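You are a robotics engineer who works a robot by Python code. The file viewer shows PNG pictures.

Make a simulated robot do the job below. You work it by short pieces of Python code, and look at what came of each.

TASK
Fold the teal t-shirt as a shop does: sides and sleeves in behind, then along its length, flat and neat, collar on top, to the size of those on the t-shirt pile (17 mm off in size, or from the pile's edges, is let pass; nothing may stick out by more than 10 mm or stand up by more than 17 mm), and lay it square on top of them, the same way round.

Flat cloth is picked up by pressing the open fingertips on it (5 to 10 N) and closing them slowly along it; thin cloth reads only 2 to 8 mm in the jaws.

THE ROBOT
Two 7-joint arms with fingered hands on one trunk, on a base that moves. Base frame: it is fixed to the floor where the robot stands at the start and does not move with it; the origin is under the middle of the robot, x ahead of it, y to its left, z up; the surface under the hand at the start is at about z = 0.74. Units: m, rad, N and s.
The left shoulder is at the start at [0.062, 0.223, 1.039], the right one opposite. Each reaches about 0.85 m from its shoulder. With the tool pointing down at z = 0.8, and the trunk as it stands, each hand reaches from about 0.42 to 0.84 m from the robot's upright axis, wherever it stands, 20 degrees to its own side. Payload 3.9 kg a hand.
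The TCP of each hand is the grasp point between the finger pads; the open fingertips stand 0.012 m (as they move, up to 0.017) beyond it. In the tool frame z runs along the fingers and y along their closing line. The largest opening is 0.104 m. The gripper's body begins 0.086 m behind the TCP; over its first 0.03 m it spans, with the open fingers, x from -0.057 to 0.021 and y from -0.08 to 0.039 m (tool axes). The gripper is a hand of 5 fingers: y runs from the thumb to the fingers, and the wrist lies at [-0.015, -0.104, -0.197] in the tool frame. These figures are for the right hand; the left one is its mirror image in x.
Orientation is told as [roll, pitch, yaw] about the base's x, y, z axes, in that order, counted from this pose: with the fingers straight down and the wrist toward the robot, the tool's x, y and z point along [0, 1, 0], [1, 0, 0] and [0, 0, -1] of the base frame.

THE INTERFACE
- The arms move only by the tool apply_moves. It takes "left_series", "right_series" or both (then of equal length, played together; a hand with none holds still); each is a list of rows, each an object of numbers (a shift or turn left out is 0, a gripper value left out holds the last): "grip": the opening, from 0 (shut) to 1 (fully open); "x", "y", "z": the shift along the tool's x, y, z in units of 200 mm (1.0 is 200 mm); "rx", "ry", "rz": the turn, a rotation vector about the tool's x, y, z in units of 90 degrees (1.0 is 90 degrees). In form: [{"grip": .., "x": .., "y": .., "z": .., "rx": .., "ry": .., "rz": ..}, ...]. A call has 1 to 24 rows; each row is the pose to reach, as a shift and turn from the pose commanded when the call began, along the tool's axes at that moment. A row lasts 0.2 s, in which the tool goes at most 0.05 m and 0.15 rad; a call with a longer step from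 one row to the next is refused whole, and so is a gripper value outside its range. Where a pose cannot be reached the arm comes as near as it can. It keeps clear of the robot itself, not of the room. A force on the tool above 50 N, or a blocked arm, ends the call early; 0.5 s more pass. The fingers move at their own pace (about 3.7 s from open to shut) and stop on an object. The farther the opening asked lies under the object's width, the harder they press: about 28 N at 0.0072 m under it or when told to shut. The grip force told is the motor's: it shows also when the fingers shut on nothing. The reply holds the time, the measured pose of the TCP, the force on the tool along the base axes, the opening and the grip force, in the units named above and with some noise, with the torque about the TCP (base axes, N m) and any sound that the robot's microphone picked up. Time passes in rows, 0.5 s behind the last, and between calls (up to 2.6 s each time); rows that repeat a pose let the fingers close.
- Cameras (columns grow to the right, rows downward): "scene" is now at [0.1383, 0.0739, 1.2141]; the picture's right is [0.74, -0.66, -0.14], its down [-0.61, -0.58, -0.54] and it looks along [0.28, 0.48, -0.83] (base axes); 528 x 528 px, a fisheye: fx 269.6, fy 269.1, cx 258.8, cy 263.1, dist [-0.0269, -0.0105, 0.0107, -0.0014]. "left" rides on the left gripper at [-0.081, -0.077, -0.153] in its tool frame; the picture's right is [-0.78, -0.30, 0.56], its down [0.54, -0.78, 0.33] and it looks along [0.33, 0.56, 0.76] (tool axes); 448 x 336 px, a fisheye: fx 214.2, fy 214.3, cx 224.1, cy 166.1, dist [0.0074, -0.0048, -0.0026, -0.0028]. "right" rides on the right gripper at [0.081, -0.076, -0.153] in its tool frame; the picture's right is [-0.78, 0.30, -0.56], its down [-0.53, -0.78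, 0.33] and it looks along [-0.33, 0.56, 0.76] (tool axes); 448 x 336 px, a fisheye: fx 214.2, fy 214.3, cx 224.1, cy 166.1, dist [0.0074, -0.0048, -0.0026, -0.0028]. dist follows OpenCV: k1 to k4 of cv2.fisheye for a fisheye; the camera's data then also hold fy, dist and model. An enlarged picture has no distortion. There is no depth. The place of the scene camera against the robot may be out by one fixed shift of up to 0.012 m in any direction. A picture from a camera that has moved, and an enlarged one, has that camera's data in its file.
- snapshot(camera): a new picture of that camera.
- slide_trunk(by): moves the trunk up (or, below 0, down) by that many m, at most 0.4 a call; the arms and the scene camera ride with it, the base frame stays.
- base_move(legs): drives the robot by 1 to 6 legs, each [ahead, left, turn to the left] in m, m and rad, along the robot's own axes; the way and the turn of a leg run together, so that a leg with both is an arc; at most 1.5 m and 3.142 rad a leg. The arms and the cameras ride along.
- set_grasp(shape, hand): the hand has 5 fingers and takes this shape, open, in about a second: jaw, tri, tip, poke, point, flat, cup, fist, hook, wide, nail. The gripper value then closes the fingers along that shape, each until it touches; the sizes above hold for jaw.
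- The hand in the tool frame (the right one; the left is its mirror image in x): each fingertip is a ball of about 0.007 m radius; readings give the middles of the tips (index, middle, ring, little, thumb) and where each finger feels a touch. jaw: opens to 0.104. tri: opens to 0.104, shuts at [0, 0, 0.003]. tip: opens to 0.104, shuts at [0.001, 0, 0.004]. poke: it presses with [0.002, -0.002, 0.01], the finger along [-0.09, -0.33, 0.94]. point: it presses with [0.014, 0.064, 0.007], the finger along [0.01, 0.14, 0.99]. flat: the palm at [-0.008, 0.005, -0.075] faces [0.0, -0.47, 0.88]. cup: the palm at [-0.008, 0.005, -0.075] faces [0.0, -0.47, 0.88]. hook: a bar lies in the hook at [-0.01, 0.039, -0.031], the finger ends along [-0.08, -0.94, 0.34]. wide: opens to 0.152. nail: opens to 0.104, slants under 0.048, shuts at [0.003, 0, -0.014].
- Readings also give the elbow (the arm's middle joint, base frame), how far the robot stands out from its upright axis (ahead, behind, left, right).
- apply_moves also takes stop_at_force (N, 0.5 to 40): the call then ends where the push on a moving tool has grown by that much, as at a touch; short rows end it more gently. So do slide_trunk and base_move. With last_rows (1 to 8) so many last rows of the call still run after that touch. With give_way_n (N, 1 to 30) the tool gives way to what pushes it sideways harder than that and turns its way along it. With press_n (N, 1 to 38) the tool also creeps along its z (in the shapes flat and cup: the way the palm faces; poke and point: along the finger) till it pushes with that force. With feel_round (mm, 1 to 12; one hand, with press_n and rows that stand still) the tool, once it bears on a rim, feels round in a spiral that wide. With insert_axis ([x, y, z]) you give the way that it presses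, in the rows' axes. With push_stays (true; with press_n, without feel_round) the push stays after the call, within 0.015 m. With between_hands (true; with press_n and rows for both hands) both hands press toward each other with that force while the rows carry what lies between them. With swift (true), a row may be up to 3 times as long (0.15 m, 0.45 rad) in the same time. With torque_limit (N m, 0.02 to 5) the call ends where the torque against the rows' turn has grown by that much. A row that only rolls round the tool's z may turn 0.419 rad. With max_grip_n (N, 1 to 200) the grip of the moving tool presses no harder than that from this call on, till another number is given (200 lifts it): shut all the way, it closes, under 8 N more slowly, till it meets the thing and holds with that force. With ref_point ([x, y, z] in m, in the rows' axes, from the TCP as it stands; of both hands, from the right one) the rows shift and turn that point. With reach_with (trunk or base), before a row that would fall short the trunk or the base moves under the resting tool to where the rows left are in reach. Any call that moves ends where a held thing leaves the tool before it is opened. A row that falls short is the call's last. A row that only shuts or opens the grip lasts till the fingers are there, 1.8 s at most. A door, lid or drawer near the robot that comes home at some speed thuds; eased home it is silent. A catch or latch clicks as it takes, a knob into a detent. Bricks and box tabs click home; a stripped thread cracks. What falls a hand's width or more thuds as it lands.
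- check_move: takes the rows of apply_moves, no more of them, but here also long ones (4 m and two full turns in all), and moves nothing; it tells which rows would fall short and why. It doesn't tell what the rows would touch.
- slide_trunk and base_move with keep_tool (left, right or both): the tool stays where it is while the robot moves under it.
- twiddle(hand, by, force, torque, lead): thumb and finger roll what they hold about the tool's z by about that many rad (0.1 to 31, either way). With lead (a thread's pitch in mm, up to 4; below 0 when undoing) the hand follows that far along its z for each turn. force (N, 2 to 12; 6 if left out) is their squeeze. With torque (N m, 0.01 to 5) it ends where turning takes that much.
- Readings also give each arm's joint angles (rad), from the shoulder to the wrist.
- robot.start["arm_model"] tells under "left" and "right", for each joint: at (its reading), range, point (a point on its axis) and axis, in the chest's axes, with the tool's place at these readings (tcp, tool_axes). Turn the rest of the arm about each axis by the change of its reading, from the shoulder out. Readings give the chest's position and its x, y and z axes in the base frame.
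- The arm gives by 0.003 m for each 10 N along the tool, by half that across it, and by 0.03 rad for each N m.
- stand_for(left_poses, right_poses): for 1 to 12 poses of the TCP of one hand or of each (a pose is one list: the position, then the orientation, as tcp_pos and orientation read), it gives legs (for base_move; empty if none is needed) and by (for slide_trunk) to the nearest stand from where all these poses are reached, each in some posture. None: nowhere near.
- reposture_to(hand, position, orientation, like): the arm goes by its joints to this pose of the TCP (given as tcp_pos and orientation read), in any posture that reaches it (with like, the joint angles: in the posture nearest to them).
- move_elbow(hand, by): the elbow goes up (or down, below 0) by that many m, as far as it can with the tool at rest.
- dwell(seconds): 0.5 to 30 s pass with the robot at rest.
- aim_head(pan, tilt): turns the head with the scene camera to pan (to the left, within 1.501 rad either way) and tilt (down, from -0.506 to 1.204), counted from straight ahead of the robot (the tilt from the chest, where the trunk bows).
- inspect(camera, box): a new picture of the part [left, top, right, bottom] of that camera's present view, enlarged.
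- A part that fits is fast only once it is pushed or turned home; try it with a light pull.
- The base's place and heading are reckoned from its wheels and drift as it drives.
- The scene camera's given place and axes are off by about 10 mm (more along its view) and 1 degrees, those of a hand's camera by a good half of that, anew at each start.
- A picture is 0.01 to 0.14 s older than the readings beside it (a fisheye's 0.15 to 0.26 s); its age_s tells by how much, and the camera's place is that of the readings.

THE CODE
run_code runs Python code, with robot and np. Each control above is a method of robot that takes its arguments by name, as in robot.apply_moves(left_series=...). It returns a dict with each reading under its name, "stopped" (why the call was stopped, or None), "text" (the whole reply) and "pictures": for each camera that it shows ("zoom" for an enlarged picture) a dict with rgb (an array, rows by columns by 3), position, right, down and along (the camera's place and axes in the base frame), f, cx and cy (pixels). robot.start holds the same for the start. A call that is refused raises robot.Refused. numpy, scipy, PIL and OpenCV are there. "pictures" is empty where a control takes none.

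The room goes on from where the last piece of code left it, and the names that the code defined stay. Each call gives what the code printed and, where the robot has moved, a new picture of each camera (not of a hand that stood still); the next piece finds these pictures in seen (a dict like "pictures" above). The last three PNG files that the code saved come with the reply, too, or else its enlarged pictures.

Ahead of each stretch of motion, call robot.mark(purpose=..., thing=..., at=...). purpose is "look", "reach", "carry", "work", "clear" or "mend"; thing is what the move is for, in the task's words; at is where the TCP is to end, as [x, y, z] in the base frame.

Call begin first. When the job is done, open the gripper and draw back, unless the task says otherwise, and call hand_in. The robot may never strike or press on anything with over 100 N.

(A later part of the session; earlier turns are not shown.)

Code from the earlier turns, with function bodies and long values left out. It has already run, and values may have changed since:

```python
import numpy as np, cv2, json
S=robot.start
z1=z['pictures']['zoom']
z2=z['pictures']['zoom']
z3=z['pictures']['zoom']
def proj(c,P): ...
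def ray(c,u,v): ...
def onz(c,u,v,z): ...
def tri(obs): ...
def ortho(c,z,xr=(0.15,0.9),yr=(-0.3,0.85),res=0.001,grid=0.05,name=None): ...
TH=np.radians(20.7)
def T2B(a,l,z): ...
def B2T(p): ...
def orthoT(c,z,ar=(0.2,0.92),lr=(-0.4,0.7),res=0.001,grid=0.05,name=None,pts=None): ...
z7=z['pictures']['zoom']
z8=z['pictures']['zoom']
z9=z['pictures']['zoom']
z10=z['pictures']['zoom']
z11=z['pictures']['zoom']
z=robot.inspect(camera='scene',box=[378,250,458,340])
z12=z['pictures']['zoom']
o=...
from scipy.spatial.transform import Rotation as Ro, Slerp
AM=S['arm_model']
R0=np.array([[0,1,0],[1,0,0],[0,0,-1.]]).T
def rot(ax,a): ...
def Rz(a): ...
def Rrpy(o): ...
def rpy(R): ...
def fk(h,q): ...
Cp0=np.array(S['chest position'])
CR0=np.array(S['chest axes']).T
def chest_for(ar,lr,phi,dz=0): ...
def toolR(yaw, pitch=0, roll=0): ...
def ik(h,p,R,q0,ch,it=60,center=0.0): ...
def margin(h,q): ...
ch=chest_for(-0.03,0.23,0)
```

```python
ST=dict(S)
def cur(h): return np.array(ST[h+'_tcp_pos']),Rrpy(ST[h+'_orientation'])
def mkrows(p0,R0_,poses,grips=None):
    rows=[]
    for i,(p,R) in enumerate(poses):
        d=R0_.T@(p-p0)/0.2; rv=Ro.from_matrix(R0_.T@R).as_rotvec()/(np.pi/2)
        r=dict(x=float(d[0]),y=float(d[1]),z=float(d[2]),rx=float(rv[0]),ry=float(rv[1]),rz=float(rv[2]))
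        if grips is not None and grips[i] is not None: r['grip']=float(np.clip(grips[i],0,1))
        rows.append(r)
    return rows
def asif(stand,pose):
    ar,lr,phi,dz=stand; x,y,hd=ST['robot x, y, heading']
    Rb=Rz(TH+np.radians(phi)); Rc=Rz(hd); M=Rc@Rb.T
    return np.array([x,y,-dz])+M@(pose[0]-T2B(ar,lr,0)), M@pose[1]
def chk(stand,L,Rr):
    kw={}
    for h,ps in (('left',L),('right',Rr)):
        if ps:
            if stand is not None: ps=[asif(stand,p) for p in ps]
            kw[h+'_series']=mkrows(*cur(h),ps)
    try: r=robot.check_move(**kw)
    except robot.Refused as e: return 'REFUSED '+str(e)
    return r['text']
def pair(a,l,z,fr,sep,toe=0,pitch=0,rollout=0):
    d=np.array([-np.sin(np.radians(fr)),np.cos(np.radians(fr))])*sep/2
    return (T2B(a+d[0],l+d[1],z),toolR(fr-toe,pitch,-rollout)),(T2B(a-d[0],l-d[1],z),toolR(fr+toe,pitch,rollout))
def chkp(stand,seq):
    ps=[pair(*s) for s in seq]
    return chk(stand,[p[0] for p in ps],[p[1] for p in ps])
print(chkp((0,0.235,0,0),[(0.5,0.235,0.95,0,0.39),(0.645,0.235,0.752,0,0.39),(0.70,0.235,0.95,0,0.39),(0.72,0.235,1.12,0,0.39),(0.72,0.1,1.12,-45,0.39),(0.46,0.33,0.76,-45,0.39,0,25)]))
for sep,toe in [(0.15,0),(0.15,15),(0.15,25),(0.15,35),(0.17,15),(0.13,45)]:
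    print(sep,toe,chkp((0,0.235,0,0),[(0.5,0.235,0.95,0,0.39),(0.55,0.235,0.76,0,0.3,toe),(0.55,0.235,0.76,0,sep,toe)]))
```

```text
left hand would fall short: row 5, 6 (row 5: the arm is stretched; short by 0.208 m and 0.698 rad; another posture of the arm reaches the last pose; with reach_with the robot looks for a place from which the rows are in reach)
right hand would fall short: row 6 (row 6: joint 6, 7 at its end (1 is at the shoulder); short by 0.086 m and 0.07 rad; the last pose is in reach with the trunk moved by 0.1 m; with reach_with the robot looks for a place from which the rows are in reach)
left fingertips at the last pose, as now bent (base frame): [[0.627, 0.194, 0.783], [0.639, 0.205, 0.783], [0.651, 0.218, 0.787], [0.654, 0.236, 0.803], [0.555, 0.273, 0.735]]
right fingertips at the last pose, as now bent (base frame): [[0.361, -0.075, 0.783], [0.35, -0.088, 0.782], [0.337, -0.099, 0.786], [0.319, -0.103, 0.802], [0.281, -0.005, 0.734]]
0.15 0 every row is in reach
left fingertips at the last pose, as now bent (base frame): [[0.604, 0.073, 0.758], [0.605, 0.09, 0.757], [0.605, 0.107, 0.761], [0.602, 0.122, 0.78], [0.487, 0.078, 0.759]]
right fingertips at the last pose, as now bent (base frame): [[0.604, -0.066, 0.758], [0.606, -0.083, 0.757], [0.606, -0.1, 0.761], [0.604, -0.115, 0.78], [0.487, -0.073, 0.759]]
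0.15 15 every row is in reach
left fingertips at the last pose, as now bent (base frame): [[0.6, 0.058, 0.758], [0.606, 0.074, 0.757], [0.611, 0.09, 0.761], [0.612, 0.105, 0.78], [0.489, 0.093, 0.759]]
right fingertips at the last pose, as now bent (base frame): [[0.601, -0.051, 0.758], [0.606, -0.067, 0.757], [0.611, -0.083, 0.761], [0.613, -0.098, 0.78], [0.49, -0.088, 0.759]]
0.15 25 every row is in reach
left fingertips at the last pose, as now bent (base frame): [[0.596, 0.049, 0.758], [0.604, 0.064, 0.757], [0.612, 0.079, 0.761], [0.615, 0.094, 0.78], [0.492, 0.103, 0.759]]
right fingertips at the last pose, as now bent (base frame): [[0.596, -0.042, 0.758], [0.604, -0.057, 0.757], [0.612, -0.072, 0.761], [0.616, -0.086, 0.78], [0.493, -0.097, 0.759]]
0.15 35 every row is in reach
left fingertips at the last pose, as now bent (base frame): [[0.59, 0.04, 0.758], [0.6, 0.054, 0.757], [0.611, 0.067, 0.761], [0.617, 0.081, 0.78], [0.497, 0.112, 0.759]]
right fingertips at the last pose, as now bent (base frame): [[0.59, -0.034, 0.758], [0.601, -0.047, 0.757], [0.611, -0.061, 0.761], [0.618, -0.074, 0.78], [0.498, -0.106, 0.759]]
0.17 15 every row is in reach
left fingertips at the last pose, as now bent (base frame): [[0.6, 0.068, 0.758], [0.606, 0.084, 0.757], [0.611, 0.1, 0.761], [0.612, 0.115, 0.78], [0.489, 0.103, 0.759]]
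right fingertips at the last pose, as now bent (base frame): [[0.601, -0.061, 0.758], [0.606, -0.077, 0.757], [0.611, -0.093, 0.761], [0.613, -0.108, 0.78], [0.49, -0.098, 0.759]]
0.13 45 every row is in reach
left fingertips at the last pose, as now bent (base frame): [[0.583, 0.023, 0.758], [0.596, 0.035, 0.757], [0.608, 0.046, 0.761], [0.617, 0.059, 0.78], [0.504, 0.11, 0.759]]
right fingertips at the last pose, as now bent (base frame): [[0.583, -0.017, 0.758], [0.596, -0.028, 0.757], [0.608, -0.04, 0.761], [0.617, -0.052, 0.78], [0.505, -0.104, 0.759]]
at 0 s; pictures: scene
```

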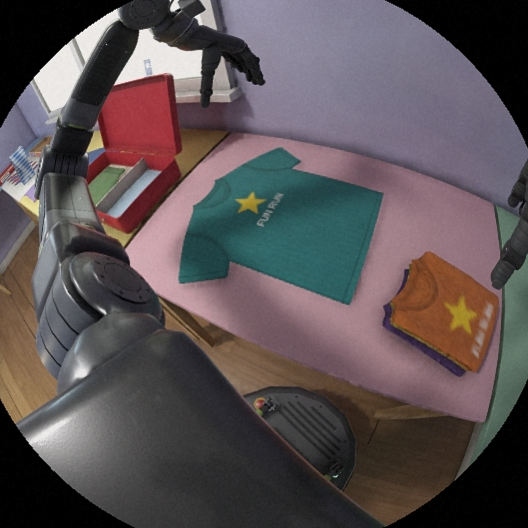

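```python
Z={}
for h in ['left','right']:
    p,R,pts,axs=fk(h,np.zeros(7)); Z[h]=(p,R,pts,axs); print(h,p.round(3),'\n',pts.round(3),'\n',axs.round(2),'\n',R.round(2))
```

```text
left [ 0.004  0.208 -0.85 ] 
 [[ 0.039  0.151  0.001]
 [ 0.039  0.221  0.001]
 [ 0.039  0.221 -0.097]
 [ 0.059  0.222 -0.327]
 [ 0.039  0.222 -0.424]
 [ 0.039  0.222 -0.629]
 [ 0.039  0.222 -0.684]] 
 [[ 0. -1. -0.]
 [ 1.  0.  0.]
 [-0. -0.  1.]
 [ 0. -1. -0.]
 [-0. -0.  1.]
 [ 0. -1. -0.]
 [-0. -0.  1.]] 
 [[-0.   0.8 -0.6]
 [ 1.   0.   0. ]
 [ 0.  -0.6 -0.8]]
right [ 0.004 -0.209 -0.85 ] 
 [[ 0.039 -0.156  0.   ]
 [ 0.039 -0.225  0.   ]
 [ 0.039 -0.225 -0.098]
 [ 0.059 -0.225 -0.327]
 [ 0.039 -0.224 -0.424]
 [ 0.04  -0.224 -0.63 ]
 [ 0.04  -0.224 -0.685]] 
 [[ 0. -1. -0.]
 [-1. -0. -0.]
 [ 0.  0. -1.]
 [ 0. -1. -0.]
 [ 0.  0. -1.]
 [ 0. -1. -0.]
 [ 0.  0. -1.]] 
 [[-0.   0.8 -0.6]
 [ 1.   0.   0. ]
 [ 0.  -0.6 -0.8]]
at 0 s; pictures: none, as the robot has not moved
```

```python
SW=np.radians(np.arange(-180,180,4.))
def Ry_(a): return rot([0,1,0],a)
def aik(h,p,R,ch):
    s=1 if h=='left' else -1; Cp,CR=ch; p0,Rt0,pts0,_=Z[h]
    pc=CR.T@(p-Cp); Rh=CR.T@R@Rt0.T; W=pc+Rh@(pts0[5]-p0); Sh=pts0[1]
    u=np.array([0.02,0,-0.328]); f=np.array([-0.02,0,-0.3022]); d=np.linalg.norm(W-Sh)
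    lu,lf=np.linalg.norm(u),np.linalg.norm(f); c=(d*d-lu*lu-lf*lf)/(2*lu*lf)
    if c>0.999 or c<-1: return None
    q4=np.arccos(c)+np.arctan2(0.02,0.328)+np.arctan2(0.02,0.3022)
    R4=Ry_(-q4); w0=u+R4@f; n=(W-Sh)/d
    Ra=Ro.align_vectors([n],[w0/np.linalg.norm(w0)])[0].as_matrix()
    Ru=Ro.from_rotvec(SW[:,None]*n).as_matrix()@Ra
    e=Ro.from_matrix(Ru).as_euler('YXZ'); out=[]
    Rw=np.transpose(Ru@R4,(0,2,1))@Rh; w=Ro.from_matrix(Rw).as_euler('ZYZ')
    wr=lambda a:(a+np.pi)%(2*np.pi)-np.pi
    for ee in (e,np.c_[e[:,0]+np.pi,np.pi-e[:,1],e[:,2]+np.pi]):
        ww=w   # q6<0 branch, as at the start
        out.append(wr(np.c_[-ee[:,0],s*ee[:,1],s*ee[:,2],np.full(len(SW),q4),s*ww[:,0],-ww[:,1],s*ww[:,2]]))
    Q=np.concatenate(out); E=np.concatenate([Sh+Ru@u]*2)
    return Q,E,W,d
RG=np.array(AM['left']['range'])
def best(h,p,R,ch,full=False):
    r=aik(h,p,R,ch)
    if r is None: return (-1,None,None,None) if full else -1
    Q,E,W,d=r; s=1 if h=='left' else -1
    m=np.minimum(Q-RG[:,0],RG[:,1]-Q); m[:,3]=np.minimum(m[:,3],(0.63-d)*15); m=m.min(1)
    Eb=ch[0]+E@ch[1].T
    m=np.minimum(m,(Eb[:,2]-0.84)*10)
    for t in (0,0.5,1):
        P=E*(1-t)+W*t; m=np.minimum(m,(np.hypot(P[:,0]/1.0,np.maximum(np.abs(P[:,1])-0.05,0))-0.17)*10)
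    m=np.minimum(m,(Eb[:,2]<ch[0][2]+0.2)*3-1.0)
    i=np.argmax(m)
    return (m[i],Q[i],Eb[i],ch[0]+ch[1]@W) if full else m[i]
import warnings; warnings.filterwarnings('ignore')
ch0=(Cp0,CR0)
for h in ['left','right']:
    Q,E,W,d=aik(h,*cur(h),ch0); i=np.argmin(np.abs(Q-np.array(S[h+'_joint angles'])).sum(1)); print(Q[i].round(2),S[h+'_joint angles'])
def score(seq,stand):
    ch=chest_for(*stand); m=9
    for L,Rr in seq:
        m=min(m,best('left',*L,ch),best('right',*Rr,ch))
        if m<-0.3: break
    return m
import itertools,time
def scan(seq,As=(-0.15,-0.08,0),Ls=(0,0.1,0.2,0.3,0.4),Ps=(-50,-35,-20,0,20,35),Ds=(0,0.08),n=6):
    res=sorted([(round(score(seq,s),2),s) for s in itertools.product(As,Ls,Ps,Ds)],reverse=True)
    return res[:n]
t=time.time()
# final lay on the pile, frame -102
for toe in (0,25):
    seq=[pair(0.415,-0.26,1.0,-102.4,0.15,toe),pair(0.452,-0.10,0.80,-102.4,0.15,toe,20)]
    print('CW',toe,scan(seq))
    seq=[pair(0.415,-0.26,1.0,77.6,0.15,toe),pair(0.452,-0.10,0.80,77.6,0.15,toe,-20)]
    print('CCW',toe,scan(seq,Ls=(-0.1,-0.05,0,0.1),Ps=(-20,0,10,20,30)))
print(time.time()-t)
```

```text
[ 0.86  1.54  0.08  1.89  1.58 -1.68  0.32] [0.611, 1.566, 0.307, 1.892, 1.595, -1.66, 0.321]
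[ 2.45  0.3  -1.44  2.    1.68 -1.68  1.72] [2.433, 0.302, -1.421, 2.009, 1.669, -1.7, 1.717]
CW 0 [(np.float64(0.03), (0, 0.1, -20, 0)), (np.float64(0.02), (0, 0.2, -35, 0.08)), (np.float64(-0.03), (0, 0.1, -20, 0.08)), (np.float64(-0.07), (0, 0, 0, 0.08)), (np.float64(-0.08), (0, 0.2, -50, 0.08)), (np.float64(-0.08), (0, 0.2, -50, 0))]
CCW 0 [(np.float64(0.02), (0, -0.05, -20, 0.08)), (np.float64(0.02), (0, -0.1, -20, 0.08)), (np.float64(-0.01), (0, -0.05, -20, 0)), (np.float64(-0.04), (0, 0, -20, 0.08)), (np.float64(-0.06), (0, 0, -20, 0)), (np.float64(-0.06), (0, -0.1, 0, 0.08))]
CW 25 [(np.float64(0.07), (0, 0.2, -50, 0.08)), (np.float64(0.07), (0, 0.2, -50, 0)), (np.float64(0.02), (0, 0.1, -35, 0)), (np.float64(0.01), (0, 0.1, -35, 0.08)), (np.float64(-0.02), (0, 0, -20, 0)), (np.float64(-0.03), (0, 0, -20, 0.08))]
CCW 25 [(np.float64(0.12), (0, -0.05, -20, 0.08)), (np.float64(0.09), (0, -0.1, -20, 0.08)), (np.float64(0.04), (0, 0, -20, 0.08)), (np.float64(0.03), (0, 0, -20, 0)), (np.float64(0.03), (-0.08, -0.1, 0, 0.08)), (np.float64(0.03), (-0.08, -0.1, 0, 0))]
0.5314841270446777
at 0 s; pictures: none, as the robot has not moved
```

```python
def detail(seq,stand):
    ch=chest_for(*stand)
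    for L,Rr in seq:
        for h,P in (('left',L),('right',Rr)):
            m,q,E,W=best(h,*P,ch,True)
            print('  ',h,round(m,2),None if q is None else (q.round(2),B2T(E).round(2),B2T(W).round(2)))
seq=[pair(0.415,-0.26,1.0,-102.4,0.15,25),pair(0.452,-0.10,0.80,-102.4,0.15,25,20)]
detail(seq,(0,0.2,-50,0.08)); detail(seq,(0,0.1,-35,0.08))
seq=[pair(0.415,-0.26,1.0,77.6,0.15,25),pair(0.452,-0.10,0.80,77.6,0.15,25,-20)]
detail(seq,(0,-0.05,-20,0.08))
for a in (0.35,0.4,0.45,0.5,0.6,0.7,0.75,0.8):
    print(a,[ (y,round(best('left',T2B(a,0.075,0.75),toolR(y),chest_for(0,0,0,0.05)),2)) for y in range(-180,181,30)])
```

```text
left 0.3 (array([ 1.58,  0.01, -0.28,  0.65,  0.91, -1.71, -0.99]), array([0.42, 0.04, 1.08]), array([ 0.56, -0.2 ,  1.2 ]))
   right 0.55 (array([ 2.3 ,  0.15, -2.01,  1.6 ,  1.48, -1.4 ,  1.87]), array([ 0.03, -0.23,  1.28]), array([ 0.3 , -0.15,  1.2 ]))
   left 0.86 (array([ 1.02,  0.75, -0.83,  1.23,  1.96, -1.15, -1.28]), array([0.5 , 0.28, 0.96]), array([0.64, 0.01, 0.95]))
   right 0.07 (array([ 1.61, -0.33, -2.  ,  1.48,  0.76, -1.9 ,  2.35]), array([ 0.16, -0.15,  1.07]), array([0.33, 0.07, 0.95]))
   left 0.56 (array([ 1.9 ,  0.16, -1.59,  0.84,  2.2 , -1.28, -0.97]), array([0.47, 0.08, 1.17]), array([ 0.56, -0.2 ,  1.2 ]))
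   right 0.49 (array([ 2.43,  0.27, -2.05,  1.94,  1.6 , -1.52,  2.25]), array([ 0.09, -0.33,  1.31]), array([ 0.3 , -0.15,  1.2 ]))
   left 0.79 (array([ 1.16,  0.66, -1.07,  1.21,  2.07, -1.19, -1.38]), array([0.48, 0.26, 0.98]), array([0.64, 0.01, 0.95]))
   right 0.01 (array([ 1.69, -0.38, -2.07,  1.55,  1.1 , -2.  ,  2.7 ]), array([ 0.25, -0.18,  1.09]), array([0.33, 0.07, 0.95]))
   left 0.15 (array([ 2.37, -0.24, -1.88,  1.55,  2.04, -1.82,  2.85]), array([ 0.35, -0.04,  1.3 ]), array([ 0.27, -0.32,  1.2 ]))
   right 0.48 (array([ 1.91,  0.35, -1.6 ,  1.12,  2.32, -1.52, -1.36]), array([ 0.24, -0.48,  1.17]), array([ 0.53, -0.37,  1.2 ]))
   left 0.12 (array([ 1.42,  0.55, -1.58,  2.17,  1.16, -1.87,  2.88]), array([0.45, 0.19, 1.02]), array([ 0.35, -0.1 ,  1.02]))
   right 0.23 (array([ 1.55, -0.17, -1.57,  0.87,  1.67, -1.34, -1.14]), array([ 0.3 , -0.32,  1.06]), array([ 0.55, -0.14,  1.02]))
0.35 [(-180, np.float64(0.6)), (-150, np.float64(0.7)), (-120, np.float64(0.54)), (-90, np.float64(0.35)), (-60, np.float64(0.18)), (-30, np.float64(0.08)), (0, np.float64(0.1)), (30, np.float64(0.23)), (60, np.float64(-0.02)), (90, np.float64(0.13)), (120, np.float64(0.39)), (150, np.float64(0.48)), (180, np.float64(0.6))]
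0.4 [(-180, np.float64(0.55)), (-150, np.float64(0.73)), (-120, np.float64(0.73)), (-90, np.float64(0.53)), (-60, np.float64(0.34)), (-30, np.float64(0.23)), (0, np.float64(0.23)), (30, np.float64(0.35)), (60, np.float64(0.12)), (90, np.float64(-0.04)), (120, np.float64(0.26)), (150, np.float64(0.45)), (180, np.float64(0.55))]
0.45 [(-180, np.float64(0.48)), (-150, np.float64(0.64)), (-120, np.float64(0.87)), (-90, np.float64(0.72)), (-60, np.float64(0.51)), (-30, np.float64(0.39)), (0, np.float64(0.38)), (30, np.float64(0.44)), (60, np.float64(0.25)), (90, np.float64(0.02)), (120, np.float64(0.11)), (150, np.float64(0.36)), (180, np.float64(0.48))]
0.5 [(-180, np.float64(0.4)), (-150, np.float64(0.56)), (-120, np.float64(0.8)), (-90, np.float64(0.93)), (-60, np.float64(0.7)), (-30, np.float64(0.56)), (0, np.float64(0.54)), (30, np.float64(0.49)), (60, np.float64(0.37)), (90, np.float64(0.13)), (120, np.float64(-0.03)), (150, np.float64(0.22)), (180, np.float64(0.4))]
0.6 [(-180, -1), (-150, -1), (-120, np.float64(0.18)), (-90, np.float64(0.83)), (-60, np.float64(0.96)), (-30, np.float64(0.96)), (0, np.float64(0.84)), (30, np.float64(0.63)), (60, np.float64(0.48)), (90, np.float64(0.32)), (120, -1), (150, -1), (180, -1)]
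0.7 [(-180, -1), (-150, -1), (-120, -1), (-90, -1), (-60, np.float64(0.26)), (-30, np.float64(0.74)), (0, np.float64(0.68)), (30, np.float64(0.52)), (60, np.float64(0.02)), (90, -1), (120, -1), (150, -1), (180, -1)]
0.75 [(-180, -1), (-150, -1), (-120, -1), (-90, -1), (-60, -1), (-30, np.float64(0.12)), (0, np.float64(0.3)), (30, np.float64(-0.0)), (60, -1), (90, -1), (120, -1), (150, -1), (180, -1)]
0.8 [(-180, -1), (-150, -1), (-120, -1), (-90, -1), (-60, -1), (-30, -1), (0, -1), (30, -1), (60, -1), (90, -1), (120, -1), (150, -1), (180, -1)]
at 0 s; pictures: none, as the robot has not moved
```

```python
def allm(h,p,R,ch):
    r=aik(h,p,R,ch)
    if r is None: return None
    Q,E,W,d=r
    m=np.minimum(Q-RG[:,0],RG[:,1]-Q); m[:,3]=np.minimum(m[:,3],(0.63-d)*15); m=m.min(1)
    Eb=ch[0]+E@ch[1].T
    m=np.minimum(m,(Eb[:,2]-0.84)*10)
    for t in (0,0.5,1):
        P=E*(1-t)+W*t; m=np.minimum(m,(np.hypot(P[:,0],np.maximum(np.abs(P[:,1])-0.05,0))-0.17)*10)
    k=m>0
    if not k.any(): return None
    return m[k],Q[k],Eb[k],ch[0]+ch[1]@W,ch[0]+ch[1]@Z[h][2][1]
def handsph(h,p,R):
    s=1 if h=='right' else -1
    loc=np.array([[0.081*s,-0.076,-0.153],[-0.015*s,-0.104,-0.197],[-0.015*s,-0.06,-0.14],[-0.015*s,-0.02,-0.1],[-0.015*s,0.03,-0.05],[0,-0.04,-0.04],[-0.012*s,0.03,-0.01]])
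    return p+loc@R.T, np.array([0.035,0.055,0.042,0.045,0.035,0.018,0.028])
def sph(h,p,R,Eb,W,Sh):
    hp,hr=handsph(h,p,R); n=len(Eb)
    ts=np.array([0,0.25,0.5,0.75]); fa=Eb[:,None]*(1-ts)[None,:,None]+W*ts[None,:,None]
    ua=(Eb+Sh)[:,None]/2
    return np.concatenate([np.broadcast_to(hp,(n,)+hp.shape),fa,ua],1),np.r_[hr,[0.055,0.05,0.045,0.045,0.055]]
def pairm(L,Rr,ch,full=False):
    A=allm('left',*L,ch); B=allm('right',*Rr,ch)
    if A is None or B is None: return -1
    pa,ra=sph('left',*L,*A[2:]); pb,rb=sph('right',*Rr,*B[2:])
    D=(np.linalg.norm(pa[:,None,:,None]-pb[None,:,None,:],axis=-1)-ra[:,None]-rb[None,:]).min((2,3))
    M=np.minimum(np.minimum(A[0][:,None],B[0][None,:]),D*25+0.1)
    i,j=np.unravel_index(M.argmax(),M.shape)
    if full: return M[i,j],A[1][i].round(2),B[1][j].round(2),B2T(A[2][i]).round(2),B2T(B[2][j]).round(2),round(D[i,j],3)
    return M[i,j]
def score(seq,stand):
    ch=chest_for(*stand); m=9
    for L,Rr in seq:
        m=min(m,pairm(L,Rr,ch))
        if m<0: break
    return float(m)
def gpair(a,l,z,fr,sep,yl,yr,pl=0,pr=0):
    d=np.array([-np.sin(np.radians(fr)),np.cos(np.radians(fr))])*sep/2
    return (T2B(a+d[0],l+d[1],z),toolR(fr+yl,pl)),(T2B(a-d[0],l-d[1],z),toolR(fr+yr,pr))
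t=time.time()
for psi in (0,20):
  for ac in (0.40,0.48,0.56):
    for nm,fr,yl,yr in [('CW opp',90-psi,0,180),('CW same',90-psi,-25,25),('CCW opp',-90+psi,180,0),('CCW same',-90+psi,-25,25)]:
        seq=[gpair(ac,0.44,0.76,fr,0.15,yl,yr)]
        print(psi,ac,nm,scan(seq,As=(-0.08,0),Ls=(0.05,0.15,0.25,0.35,0.45,0.55),Ps=(-45,-30,-15,0,15,30,45),Ds=(0,0.08),n=3))
for nm,fr,yl,yr in [('CW opp',-102,0,180),('CW same',-102,-25,25),('CCW opp',78,180,0),('CCW same',78,-25,25)]:
    seq=[gpair(0.415,-0.27,1.0,fr,0.15,yl,yr),gpair(0.452,-0.10,0.80,fr,0.15,yl,yr)]
    print('lay',nm,scan(seq,As=(-0.15,-0.08,0),Ls=(-0.05,0.05,0.15,0.25),Ps=(-60,-45,-30,-15,0,15),Ds=(0,0.08),n=4))
print(time.time()-t)
```

```text
0 0.4 CW opp [(0.22, (-0.08, 0.25, 30, 0.08)), (0.17, (-0.08, 0.25, 30, 0)), (0.1, (0, 0.25, 45, 0))]
0 0.4 CW same [(0.04, (0, 0.55, -15, 0)), (0.04, (0, 0.55, -30, 0.08)), (0.04, (0, 0.55, -30, 0))]
0 0.4 CCW opp [(0.08, (0, 0.45, 0, 0.08)), (0.08, (0, 0.45, 0, 0)), (0.07, (-0.08, 0.55, -30, 0.08))]
0 0.4 CCW same [(0.04, (0, 0.55, 15, 0.08)), (0.04, (0, 0.55, 15, 0)), (0.04, (0, 0.55, 0, 0.08))]
0 0.48 CW opp [(0.22, (0, 0.25, 30, 0.08)), (0.17, (0, 0.25, 30, 0)), (0.04, (0, 0.35, 30, 0.08))]
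0 0.48 CW same [(0.04, (0, 0.55, 0, 0.08)), (0.04, (0, 0.55, 0, 0)), (0.04, (0, 0.45, 15, 0.08))]
0 0.48 CCW opp [(0.07, (0, 0.55, -30, 0.08)), (0.07, (0, 0.55, -30, 0)), (0.05, (0, 0.55, -15, 0.08))]
0 0.48 CCW same [(0.04, (0, 0.55, 0, 0.08)), (0.04, (0, 0.55, 0, 0)), (0.04, (0, 0.55, -15, 0.08))]
0 0.56 CW opp [(-1.0, (0, 0.55, 45, 0.08)), (-1.0, (0, 0.55, 45, 0)), (-1.0, (0, 0.55, 30, 0.08))]
0 0.56 CW same [(0.04, (0, 0.45, 15, 0.08)), (0.04, (0, 0.45, 15, 0)), (0.04, (0, 0.35, 30, 0.08))]
0 0.56 CCW opp [(-0.4, (0, 0.35, 0, 0)), (-1.0, (0, 0.55, 45, 0.08)), (-1.0, (0, 0.55, 45, 0))]
0 0.56 CCW same [(0.04, (0, 0.55, -15, 0)), (0.04, (0, 0.55, -30, 0.08)), (0.04, (0, 0.55, -30, 0))]
20 0.4 CW opp [(0.26, (0, 0.25, 45, 0.08)), (0.25, (0, 0.25, 45, 0)), (0.18, (0, 0.35, 30, 0.08))]
20 0.4 CW same [(0.04, (0, 0.55, 0, 0.08)), (0.04, (0, 0.55, 0, 0)), (0.04, (0, 0.55, -30, 0.08))]
20 0.4 CCW opp [(0.21, (0, 0.55, -30, 0.08)), (0.2, (0, 0.55, -30, 0)), (0.11, (0, 0.35, 15, 0))]
20 0.4 CCW same [(0.04, (0, 0.55, 0, 0.08)), (0.04, (0, 0.55, 0, 0)), (0.04, (0, 0.55, -15, 0.08))]
20 0.48 CW opp [(0.11, (0, 0.55, 0, 0.08)), (0.11, (-0.08, 0.45, 15, 0.08)), (0.1, (0, 0.45, 0, 0))]
20 0.48 CW same [(0.04, (0, 0.55, 0, 0.08)), (0.04, (0, 0.55, 0, 0)), (0.04, (0, 0.55, -15, 0.08))]
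20 0.48 CCW opp [(0.12, (-0.08, 0.55, -30, 0)), (0.11, (-0.08, 0.55, -30, 0.08)), (0.1, (0, 0.55, -15, 0.08))]
20 0.48 CCW same [(0.04, (0, 0.55, 15, 0)), (0.04, (0, 0.55, 0, 0.08)), (0.04, (0, 0.55, 0, 0))]
20 0.56 CW opp [(0.11, (0, 0.45, 15, 0.08)), (0.09, (0, 0.35, 30, 0)), (0.08, (0, 0.35, 30, 0.08))]
20 0.56 CW same [(0.04, (0, 0.55, 0, 0.08)), (0.04, (0, 0.55, 0, 0)), (0.04, (0, 0.45, 15, 0.08))]
20 0.56 CCW opp [(0.12, (0, 0.55, -30, 0)), (0.11, (0, 0.55, -30, 0.08)), (0.03, (0, 0.45, -15, 0.08))]
20 0.56 CCW same [(0.04, (0, 0.55, 0, 0)), (0.04, (0, 0.55, -15, 0.08)), (0.04, (0, 0.55, -15, 0))]
lay CW opp [(0.69, (0, 0.05, -30, 0.08)), (0.57, (0, 0.05, -30, 0)), (0.54, (-0.08, 0.05, -30, 0.08)), (0.51, (0, -0.05, -15, 0))]
lay CW same [(0.04, (0, 0.25, -60, 0.08)), (0.04, (0, 0.15, -45, 0.08)), (0.04, (0, 0.15, -45, 0)), (0.04, (0, 0.05, -30, 0.08))]
lay CCW opp [(0.4, (0, 0.05, -15, 0.08)), (0.4, (-0.08, -0.05, -15, 0)), (0.39, (0, 0.05, -15, 0)), (0.39, (0, -0.05, 0, 0.08))]
lay CCW same [(0.04, (0, -0.05, -15, 0)), (-0.32, (0, -0.05, -30, 0.08)), (-0.68, (-0.08, -0.05, -15, 0.08)), (-0.92, (0, -0.05, -30, 0))]
6.230069875717163
at 0 s; pictures: none, as the robot has not moved
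```

```python
def two(aL,lL,zL,aR,lR,zR,pitch=0,yl=0,yr=0): return (T2B(aL,lL,zL),toolR(yl,pitch)),(T2B(aR,lR,zR),toolR(yr,pitch))
for ac in (0.46,0.49):
    s1=[two(.646,.424,.75,.646,.038,.75),two(ac+0.29,.424,1.12,ac+0.29,.038,1.12,35),two(ac-0.085,.424,.76,ac-0.085,.038,.76,15)]
    s2=[two(ac+0.235,.35,.75,ac+.15,.04,.75),two(ac-0.05,.35,.77,ac+.035,.04,.77,10)]
    s3=[gpair(ac,0.03,0.755,-90,0.14,0,180),gpair(ac,0.25,0.93,-90,0.14,0,180),gpair(ac,0.44,0.77,-90,0.14,0,180)]
    s3b=[gpair(ac,0.03,0.755,90,0.14,180,0),gpair(ac,0.25,0.93,90,0.14,180,0),gpair(ac,0.44,0.77,90,0.14,180,0)]
    for nm,s in dict(s1=s1,s2=s2,s12=s1+s2,s3=s3,s3b=s3b).items():
        print(ac,nm,scan(s,As=(-0.12,-0.08,-0.04,0),Ls=(0.18,0.23,0.28),Ps=(-10,0,10),Ds=(0,0.05,0.1),n=4))
    print('grasp',scan([gpair(ac,0.44,0.76,90,0.14,0,180)],As=(-0.08,-0.04,0),Ls=(0.15,0.2,0.25,0.3),Ps=(20,30,40,50,60),Ds=(0,0.05,0.1),n=4))
```

```text
0.46 s1 [(0.32, (-0.08, 0.28, 0, 0.1)), (0.31, (-0.08, 0.18, 0, 0.1)), (0.3, (-0.08, 0.23, 0, 0.1)), (0.22, (-0.04, 0.28, 0, 0.1))]
0.46 s2 [(0.32, (-0.04, 0.23, 0, 0.1)), (0.31, (0, 0.23, 10, 0.1)), (0.31, (-0.08, 0.23, -10, 0.1)), (0.3, (-0.08, 0.28, -10, 0.1))]
0.46 s12 [(0.22, (-0.04, 0.28, 0, 0.1)), (0.21, (-0.04, 0.18, 0, 0.1)), (0.2, (-0.04, 0.23, 0, 0.1)), (0.14, (-0.08, 0.18, 0, 0.05))]
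0.46 s3 [(0.31, (0, 0.28, -10, 0.05)), (0.31, (0, 0.28, -10, 0)), (0.3, (0, 0.28, -10, 0.1)), (0.28, (0, 0.23, 0, 0))]
0.46 s3b [(0.34, (0, 0.18, 10, 0)), (0.31, (0, 0.18, 10, 0.05)), (0.27, (0, 0.28, 0, 0)), (0.27, (0, 0.18, 10, 0.1))]
grasp [(0.14, (0, 0.25, 30, 0.1)), (0.13, (0, 0.25, 30, 0)), (0.13, (-0.04, 0.3, 30, 0.1)), (0.13, (-0.04, 0.3, 30, 0.05))]
0.49 s1 [(0.39, (-0.08, 0.28, 0, 0.1)), (0.39, (-0.08, 0.23, 0, 0.1)), (0.34, (-0.08, 0.18, 0, 0.1)), (0.29, (-0.04, 0.28, 0, 0.1))]
0.49 s2 [(0.36, (0, 0.28, 0, 0.1)), (0.34, (-0.04, 0.28, -10, 0.1)), (0.29, (0, 0.23, 0, 0.1)), (0.29, (-0.04, 0.23, -10, 0.1))]
0.49 s12 [(0.2, (-0.04, 0.28, -10, 0.1)), (0.2, (-0.04, 0.18, -10, 0.1)), (0.19, (0, 0.28, 0, 0.1)), (0.19, (0, 0.18, 0, 0.1))]
0.49 s3 [(0.29, (0, 0.28, -10, 0)), (0.28, (0, 0.28, -10, 0.05)), (0.2, (0, 0.18, 0, 0)), (0.19, (0, 0.28, -10, 0.1))]
0.49 s3b [(0.27, (0, 0.18, 10, 0)), (0.25, (0, 0.28, 0, 0)), (0.24, (0, 0.28, 0, 0.05)), (0.23, (0, 0.18, 10, 0.05))]
grasp [(0.17, (0, 0.2, 40, 0.1)), (0.17, (0, 0.2, 40, 0.05)), (0.15, (0, 0.25, 30, 0.05)), (0.14, (0, 0.3, 30, 0))]
at 0 s; pictures: none, as the robot has not moved
```

```python
LOG=[]
CMD={h:cur(h) for h in ('left','right')}
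def upd(r,resync=False,show=True):
    global ST
    ST=dict(ST); ST.update({k:v for k,v in r.items() if k not in('pictures',)})
    LOG.append(r)
    for h in ('left','right'):
        p,R=cur(h); pc,Rc=CMD[h]
        if resync or np.linalg.norm(p-pc)>0.004: pc=p
        if resync or Ro.from_matrix(R@Rc.T).magnitude()>0.03: Rc=R
        CMD[h]=(pc,Rc)
    if show: status()
    return r
def status():
    print('t',ST['clock'],'stopped',ST['stopped'])
    for h in ('left','right'):
        p,R=cur(h); o=np.degrees(rpy(R)); o[2]-=np.degrees(TH)
        print(' ',h,B2T(p).round(4),o.round(1),'F',ST[h+'_ft_force'],'w',ST[h+'_gripper_width'],'g',ST[h+'_gripper_force'],'q',np.round(ST[h+'_joint angles'],2),'el',B2T(np.array(ST[h+'_elbow'])).round(2))
def stand_now():
    x,y,hd=ST['robot x, y, heading']; t=B2T(np.array([x,y,0.])); return round(t[0],4),round(t[1],4),round(np.degrees(hd-TH),2)
def leg_to(ar,lr,phi):
    x,y,hd=ST['robot x, y, heading']; d=Rz(-hd)@(T2B(ar,lr,0)-np.array([x,y,0])); th=TH+np.radians(phi)-hd
    if abs(th)>1e-4:
        V=np.array([[np.sin(th),-(1-np.cos(th))],[1-np.cos(th),np.sin(th)]])/th; v=np.linalg.solve(V,d[:2])
    else: v=d[:2]
    return [float(v[0]),float(v[1]),float(th)]
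robot.mark(purpose='reach',thing='teal t-shirt',at=T2B(0.646,0.424,0.75).tolist())
r=upd(robot.base_move(legs=[leg_to(-0.04,0.235,0)]),True); print(stand_now())
if not r['stopped']:
    r=upd(robot.slide_trunk(by=0.08),True)
    r=upd(robot.aim_head(pan=-0.1,tilt=0.72),True,False)
print(r['text'])
```

```text
t 2.2 stopped None
  left [0.3613 0.6992 1.0483] [-0.3  0.2  0.2] F [-0.1, 0.1, -0.1] w 0.1036 g 0.1 q [ 0.61  1.57  0.31  1.89  1.6  -1.66  0.32] el [0.04 0.79 1.05]
  right [0.3329 0.2527 1.0623] [-0.2  0.1  0.3] F [0.0, 0.1, 0.2] w 0.1036 g 0.1 q [ 2.43  0.3  -1.42  2.01  1.67 -1.7   1.72] el [ 0.27 -0.06  1.24]
(np.float64(-0.0371), np.float64(0.2369), np.float64(0.27))
t 3.9 stopped None
  left [0.3619 0.6979 1.1282] [-0.2  0.2  0.2] F [0.1, 0.0, 0.2] w 0.1036 g 0.0 q [ 0.39  1.77  0.18  1.83  1.72 -1.38  0.3 ] el [-0.01  0.78  1.2 ]
  right [0.333  0.2525 1.1417] [-0.2  0.2  0.2] F [0.2, 0.0, 0.0] w 0.1036 g 0.1 q [ 2.04  0.25 -1.22  1.96  1.45 -1.93  1.64] el [ 0.29 -0.05  1.26]
clock: 5.5
left_tcp_pos: [0.0912, 0.7811, 1.1285]
left_orientation: [-0.003, 0.002, 0.365]
left_ft_force: [0.1, 0.1, 0.1]
left_torque: [-0.02, 0.02, -0.01]
left_gripper_width: 0.1036
left_gripper_force: 0.0
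left_shape: jaw
left_fingertips: [[-0.0062, 0.0579, 0.0037], [0.0107, 0.0584, 0.0037], [0.0279, 0.0604, 0.0007], [0.0429, 0.0569, -0.0189], [0.0006, -0.0588, 0.0024]]
left_joint angles: [0.394, 1.766, 0.182, 1.833, 1.716, -1.377, 0.298]
left_elbow: [-0.283, 0.725, 1.198]
right_tcp_pos: [0.2218, 0.3534, 1.1425]
right_orientation: [-0.004, 0.002, 0.365]
right_ft_force: [0.2, 0.0, 0.0]
right_torque: [-0.02, 0.02, 0.0]
right_gripper_width: 0.1036
right_gripper_force: 0.1
right_shape: jaw
right_fingertips: [[0.006, 0.0577, 0.0033], [-0.0115, 0.06, 0.0038], [-0.0278, 0.0593, 0.0], [-0.0425, 0.057, -0.0186], [0.0004, -0.0593, 0.0028]]
right_joint angles: [2.046, 0.248, -1.215, 1.957, 1.449, -1.93, 1.642]
right_elbow: [0.291, 0.057, 1.258]
trunk travel left (down, up): [-0.245, 0.146]
robot x, y, heading: [-0.1184, 0.2085, 0.366]
stands out: [0.48, 0.4, 0.61, 0.35]
chest position: [-0.1242, 0.2062, 1.13]
chest axes: [[0.9311, 0.3563, -0.0783], [-0.3576, 0.9339, -0.0021], [0.0724, 0.0299, 0.9969]]
head pan, tilt: [-0.099, 0.723]
at 5 s; pictures: scene, right, left
```

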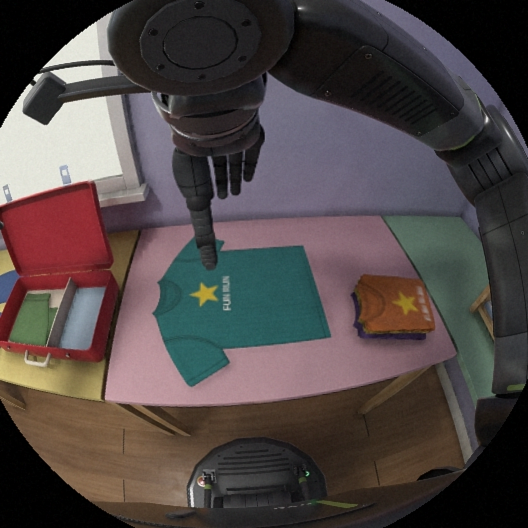

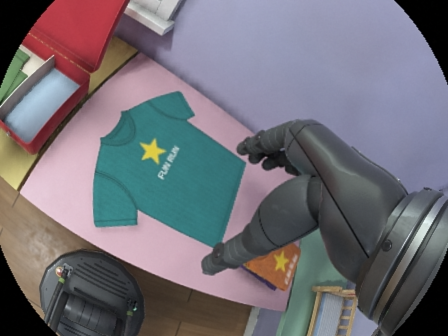

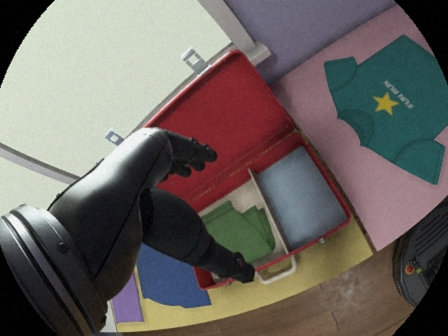

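```python
P1=seen
def zoom(cam,box): return robot.inspect(camera=cam,box=[int(b) for b in box])['pictures']['zoom']
def zoomT(cam,c,a,l,z,rad,name=None,res=0.0006,grid=0.02):
    P=np.array([T2B(a+i*rad,l+j*rad,z) for i in(-1,1) for j in(-1,1)]); uv=proj(c,P)
    H,W=c['rgb'].shape[:2]
    b=[max(0,uv[:,0].min()),max(0,uv[:,1].min()),min(W,uv[:,0].max()),min(H,uv[:,1].max())]
    zz=zoom(cam,b)
    if name: orthoT(zz,z,ar=(a-rad,a+rad),lr=(l-rad,l+rad),res=res,grid=grid,name=name)
    return zz
y1=zoomT('scene',P1['scene'],0.55,0.25,0.74,0.29,'a.png',0.0007,0.05)
y2=zoomT('right',P1['right'],0.55,0.25,0.74,0.29,'b.png',0.0007,0.05)
y3=zoomT('scene',P1['scene'],0.44,-0.19,0.778,0.16,'c.png',0.0005,0.02)
print(P1['scene']['position'],B2T(P1['scene']['position']))
```

```text
[0.0094 0.2467 1.321 ] [0.09599542 0.22745138 1.321     ]
at 5 s; pictures: a.png, b.png, c.png
```

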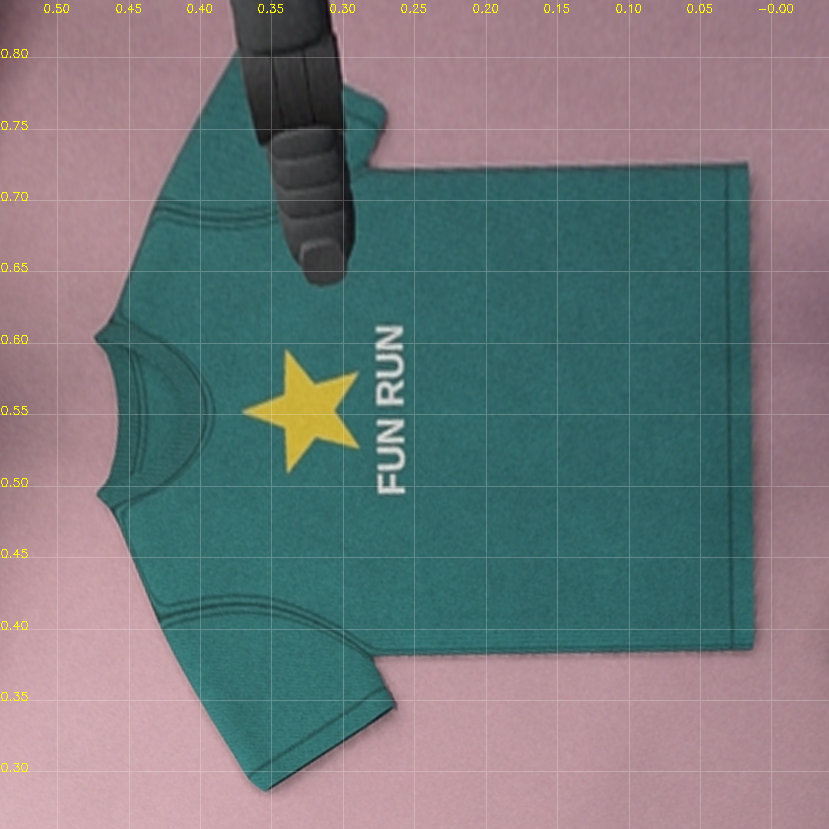

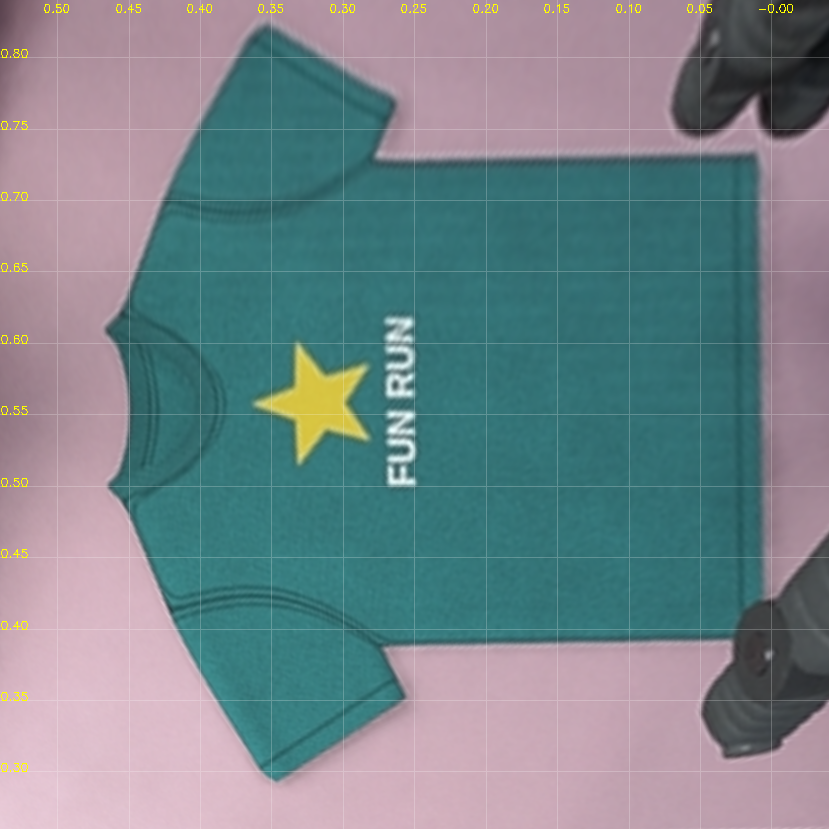

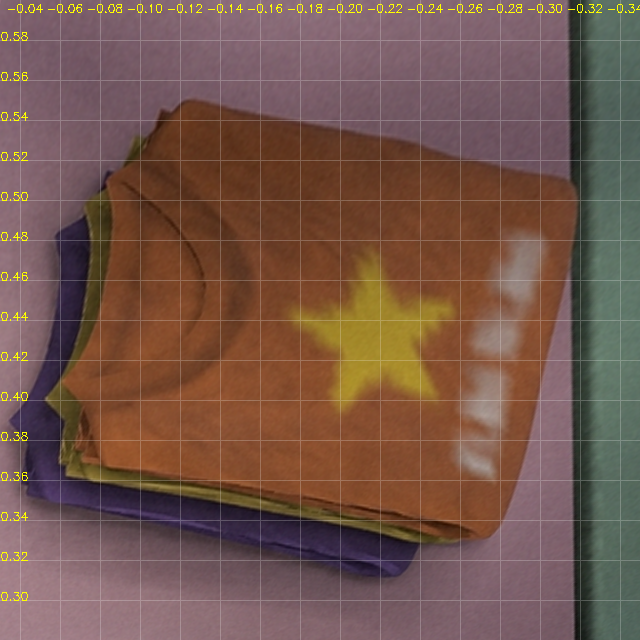

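```python
from scipy.interpolate import CubicSpline, PchipInterpolator
from scipy.spatial.transform import RotationSpline
def plan(paths,step=0.035,rstep=0.11,nmin=2,ease=True):
    # paths: {hand:[(p,R),...]} via poses of equal count -> smooth synchronous pose lists
    hs=list(paths); K=len(paths[hs[0]])
    P={h:[CMD[h]]+list(paths[h]) for h in hs}
    seg=np.array([max(max(np.linalg.norm(P[h][i+1][0]-P[h][i][0])/step,Ro.from_matrix(P[h][i+1][1]@P[h][i][1].T).magnitude()/rstep) for h in hs) for i in range(K)])
    s=np.r_[0,np.cumsum(np.maximum(seg,0.2))]
    fp={h:PchipInterpolator(s,np.array([B2T(p) for p,_ in P[h]])) for h in hs}
    fr={h:Slerp(s,Ro.from_matrix(np.array([R for _,R in P[h]]))) for h in hs}
    n=max(nmin,int(np.ceil(s[-1]))+(2 if ease and s[-1]>2.5 else 0))
    while True:
        v=np.ones(n)
        if ease and n>=5: v[0]=v[-1]=0.35; v[1]=v[-2]=0.75
        u=np.cumsum(v)/v.sum()*s[-1]; u[-1]=s[-1]
        out={h:[(T2B(*fp[h](x)),fr[h](min(x,s[-1])).as_matrix()) for x in u] for h in hs}
        ok=True
        for h in hs:
            q=[CMD[h]]+out[h]
            for i in range(n):
                if np.linalg.norm(q[i+1][0]-q[i][0])>0.0485 or Ro.from_matrix(q[i+1][1]@q[i][1].T).magnitude()>0.145: ok=False
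        if ok: return out
        n+=1
def G(w): return w/0.104
GR={'left':1.0,'right':1.0}
def short(t): return '\n'.join(x for x in t.split('\n') if 'fingertips' not in x)
def go(paths,grip=None,check=True,hold=0,step=0.035,rstep=0.11,nmin=2,ease=True,**kw):
    out=plan(paths,step,rstep,nmin,ease); hs=list(out)
    for h in hs: out[h]+= [out[h][-1]]*hold
    n=len(out[hs[0]]); gs={}
    for h in hs:
        g=grip.get(h) if isinstance(grip,dict) else grip
        gs[h]=[g]*n
        if g is not None: GR[h]=g
    nch=int(np.ceil(n/24)); idx=np.array_split(np.arange(n),nch)
    if check:
        sub=sorted(set(np.linspace(0,n-1,min(n,24)).round().astype(int)))
        t=robot.check_move(**{h+'_series':mkrows(*CMD[h],[out[h][i] for i in sub]) for h in hs})['text']
        if 'every row is in reach' not in t: print('NOT MOVED',n,short(t)); return None
    for ii in idx:
        r=robot.apply_moves(**{h+'_series':mkrows(*CMD[h],[out[h][i] for i in ii],[gs[h][i] for i in ii]) for h in hs},**kw)
        for h in hs: CMD[h]=out[h][ii[-1]]
        upd(r,resync=False,show=False)
        if r['stopped']: break
    print('rows',n); status()
    ex=[x for x in r['text'].split('\n') if any(k in x for k in('sound','touch','short','stop','heard'))]
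    if ex: print(ex)
    return r
def chkc(L,Rr):
    kw={h+'_series':mkrows(*CMD[h],ps) for h,ps in(('left',L),('right',Rr)) if ps}
    return short(robot.check_move(**kw)['text'])
def chk2(seq): return chkc([s[0] for s in seq],[s[1] for s in seq])
ac=0.48
seq=[two(.5,.5,1.0,.5,.12,1.0),two(.645,.42,.8,.649,.034,.8),two(.645,.42,.75,.649,.034,.75),two(.66,.42,.85,.66,.034,.85,10),two(.71,.42,1.0,.71,.034,1.0,25),two(.765,.42,1.12,.765,.034,1.12,40),two(.6,.42,.94,.6,.034,.94,30),two(ac-.085,.42,.76,ac-.085,.034,.76,15),
 two(ac-.085,.42,.85,ac-.085,.034,.85,0),two(ac+.235,.35,.75,ac+.15,.04,.75),two(ac+.1,.35,.88,ac+.1,.04,.81),two(ac-.05,.35,.77,ac+.035,.04,.77,10)]
print(chk2(seq))
def ch_now(): return np.array(ST['chest position']),np.array(ST['chest axes']).T
print([round(pairm(*s,ch_now()),2) for s in seq])
```

```text
left hand would fall short: row 2, 3, 4, 5, 6, 7, 8, 10, 11, 12 (row 2: joint 1, 2 at its end (1 is at the shoulder); short by 0.098 m and 0.0 rad; another posture of the arm reaches the last pose; with reach_with the robot looks for a place from which the rows are in reach)
[np.float64(0.66), np.float64(0.87), np.float64(0.8), np.float64(0.94), np.float64(0.94), np.float64(0.85), np.float64(0.7), np.float64(0.3), np.float64(0.25), -1, np.float64(0.88), np.float64(0.46)]
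at 5 s; pictures: scene
```

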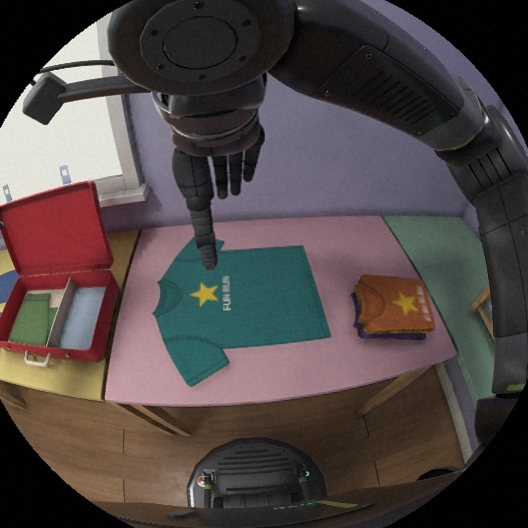

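```python
for via in [(.42,.55,.95),(.40,.5,.92),(.55,.55,1.12),(.45,.45,1.1),(.38,.6,.95)]:
    s=[two(*via,.5,.12,1.0)]+seq[1:8]
    print(via,chk2(s)[:150])
for h,i in (('left',0),('right',1)):
    A=allm(h,*seq[1][i],ch_now())
    k=np.argsort(-A[0])[:12:2]
    for j in k: print(h,A[0][j].round(2),A[1][j].round(2),B2T(A[2][j]).round(2))
```

```text
(0.42, 0.55, 0.95) left hand would fall short: row 2, 3, 4, 5, 6, 7, 8 (row 2: joint 1, 2 at its end (1 is at the shoulder); short by 0.092 m and 0.0 rad; another postur
(0.4, 0.5, 0.92) left hand would fall short: row 2, 3, 4, 5, 6, 7, 8 (row 2: joint 1, 2 at its end (1 is at the shoulder); short by 0.096 m and 0.0 rad; another postur
(0.55, 0.55, 1.12) left hand would fall short: row 2, 3, 4, 5, 6, 7, 8 (row 2: joint 1, 2 at its end (1 is at the shoulder); short by 0.117 m and 0.0 rad; another postur
(0.45, 0.45, 1.1) left hand would fall short: row 2, 3, 4, 5, 6, 7, 8 (row 2: joint 1, 2 at its end (1 is at the shoulder); short by 0.112 m and 0.0 rad; another postur
(0.38, 0.6, 0.95) every row is in reach
left 0.87 [ 1.42  0.47 -1.59  1.08  0.98 -0.88  0.83] [0.29 0.59 1.06]
left 0.87 [ 1.46  0.47 -1.66  1.08  1.02 -0.85  0.85] [0.29 0.59 1.07]
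left 0.86 [ 1.31  0.46 -1.35  1.08  0.85 -0.97  0.74] [0.28 0.59 1.03]
left 0.84 [ 1.23  0.44 -1.2   1.08  0.77 -1.02  0.68] [0.28 0.58 1.01]
left 0.82 [ 1.5   0.46 -1.74  1.08  1.06 -0.81  0.88] [0.29 0.59 1.08]
left 0.79 [ 1.14  0.39 -0.98  1.08  0.64 -1.09  0.58] [0.27 0.57 0.98]
right 0.9 [ 1.43  0.5  -1.61  1.07  1.01 -0.85  0.8 ] [ 0.29 -0.13  1.06]
right 0.9 [ 1.36  0.5  -1.45  1.07  0.93 -0.91  0.75] [ 0.28 -0.13  1.04]
right 0.88 [ 1.28  0.48 -1.29  1.07  0.84 -0.97  0.69] [ 0.28 -0.12  1.02]
right 0.87 [ 1.24  0.47 -1.21  1.07  0.8  -1.    0.66] [ 0.28 -0.12  1.02]
right 0.85 [ 1.17  0.44 -1.06  1.07  0.72 -1.05  0.6 ] [ 0.27 -0.11  1.  ]
right 0.81 [ 1.11  0.41 -0.91  1.07  0.63 -1.09  0.53] [ 0.27 -0.1   0.98]
at 5 s; pictures: scene
```

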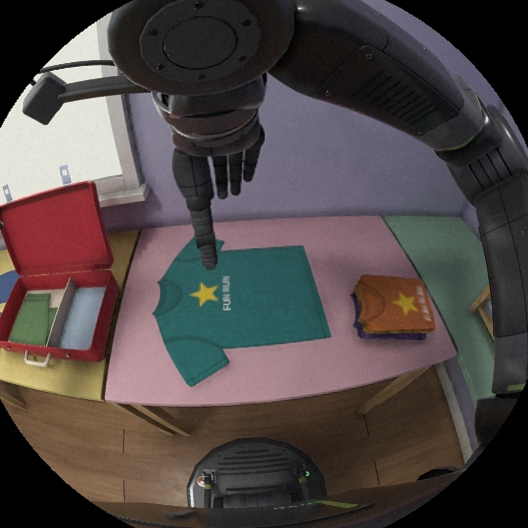

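```python
def jpath(h,q1,q0=None,n=9):
    q0=np.array(ST[h+'_joint angles']) if q0 is None else q0; Cp,CR=ch_now()
    for t in np.linspace(0,1,n):
        p,R,pts,_=fk(h,q0+(np.array(q1)-q0)*t)
        print('  ',B2T(Cp+CR@p).round(2),'wr',B2T(Cp+CR@pts[5]).round(2),'el',B2T(Cp+CR@pts[3]).round(2))
jpath('left',[1.31,0.46,-1.35,1.08,0.85,-0.97,0.74])
```

```text
[0.36 0.7  1.13] wr [0.26 0.71 1.33] el [-0.01  0.78  1.2 ]
   [0.39 0.73 1.07] wr [0.28 0.76 1.27] el [0.01 0.79 1.15]
   [0.43 0.73 1.01] wr [0.32 0.77 1.2 ] el [0.03 0.78 1.1 ]
   [0.47 0.71 0.94] wr [0.36 0.76 1.14] el [0.07 0.77 1.06]
   [0.51 0.67 0.89] wr [0.41 0.72 1.08] el [0.11 0.75 1.03]
   [0.55 0.61 0.84] wr [0.46 0.67 1.04] el [0.16 0.72 1.01]
   [0.58 0.54 0.81] wr [0.5  0.59 1.01] el [0.2  0.68 1.01]
   [0.61 0.48 0.8 ] wr [0.52 0.51 1.  ] el [0.25 0.64 1.01]
   [0.65 0.42 0.8 ] wr [0.54 0.43 1.  ] el [0.28 0.59 1.03]
at 5 s; pictures: none, as the robot has not moved
```

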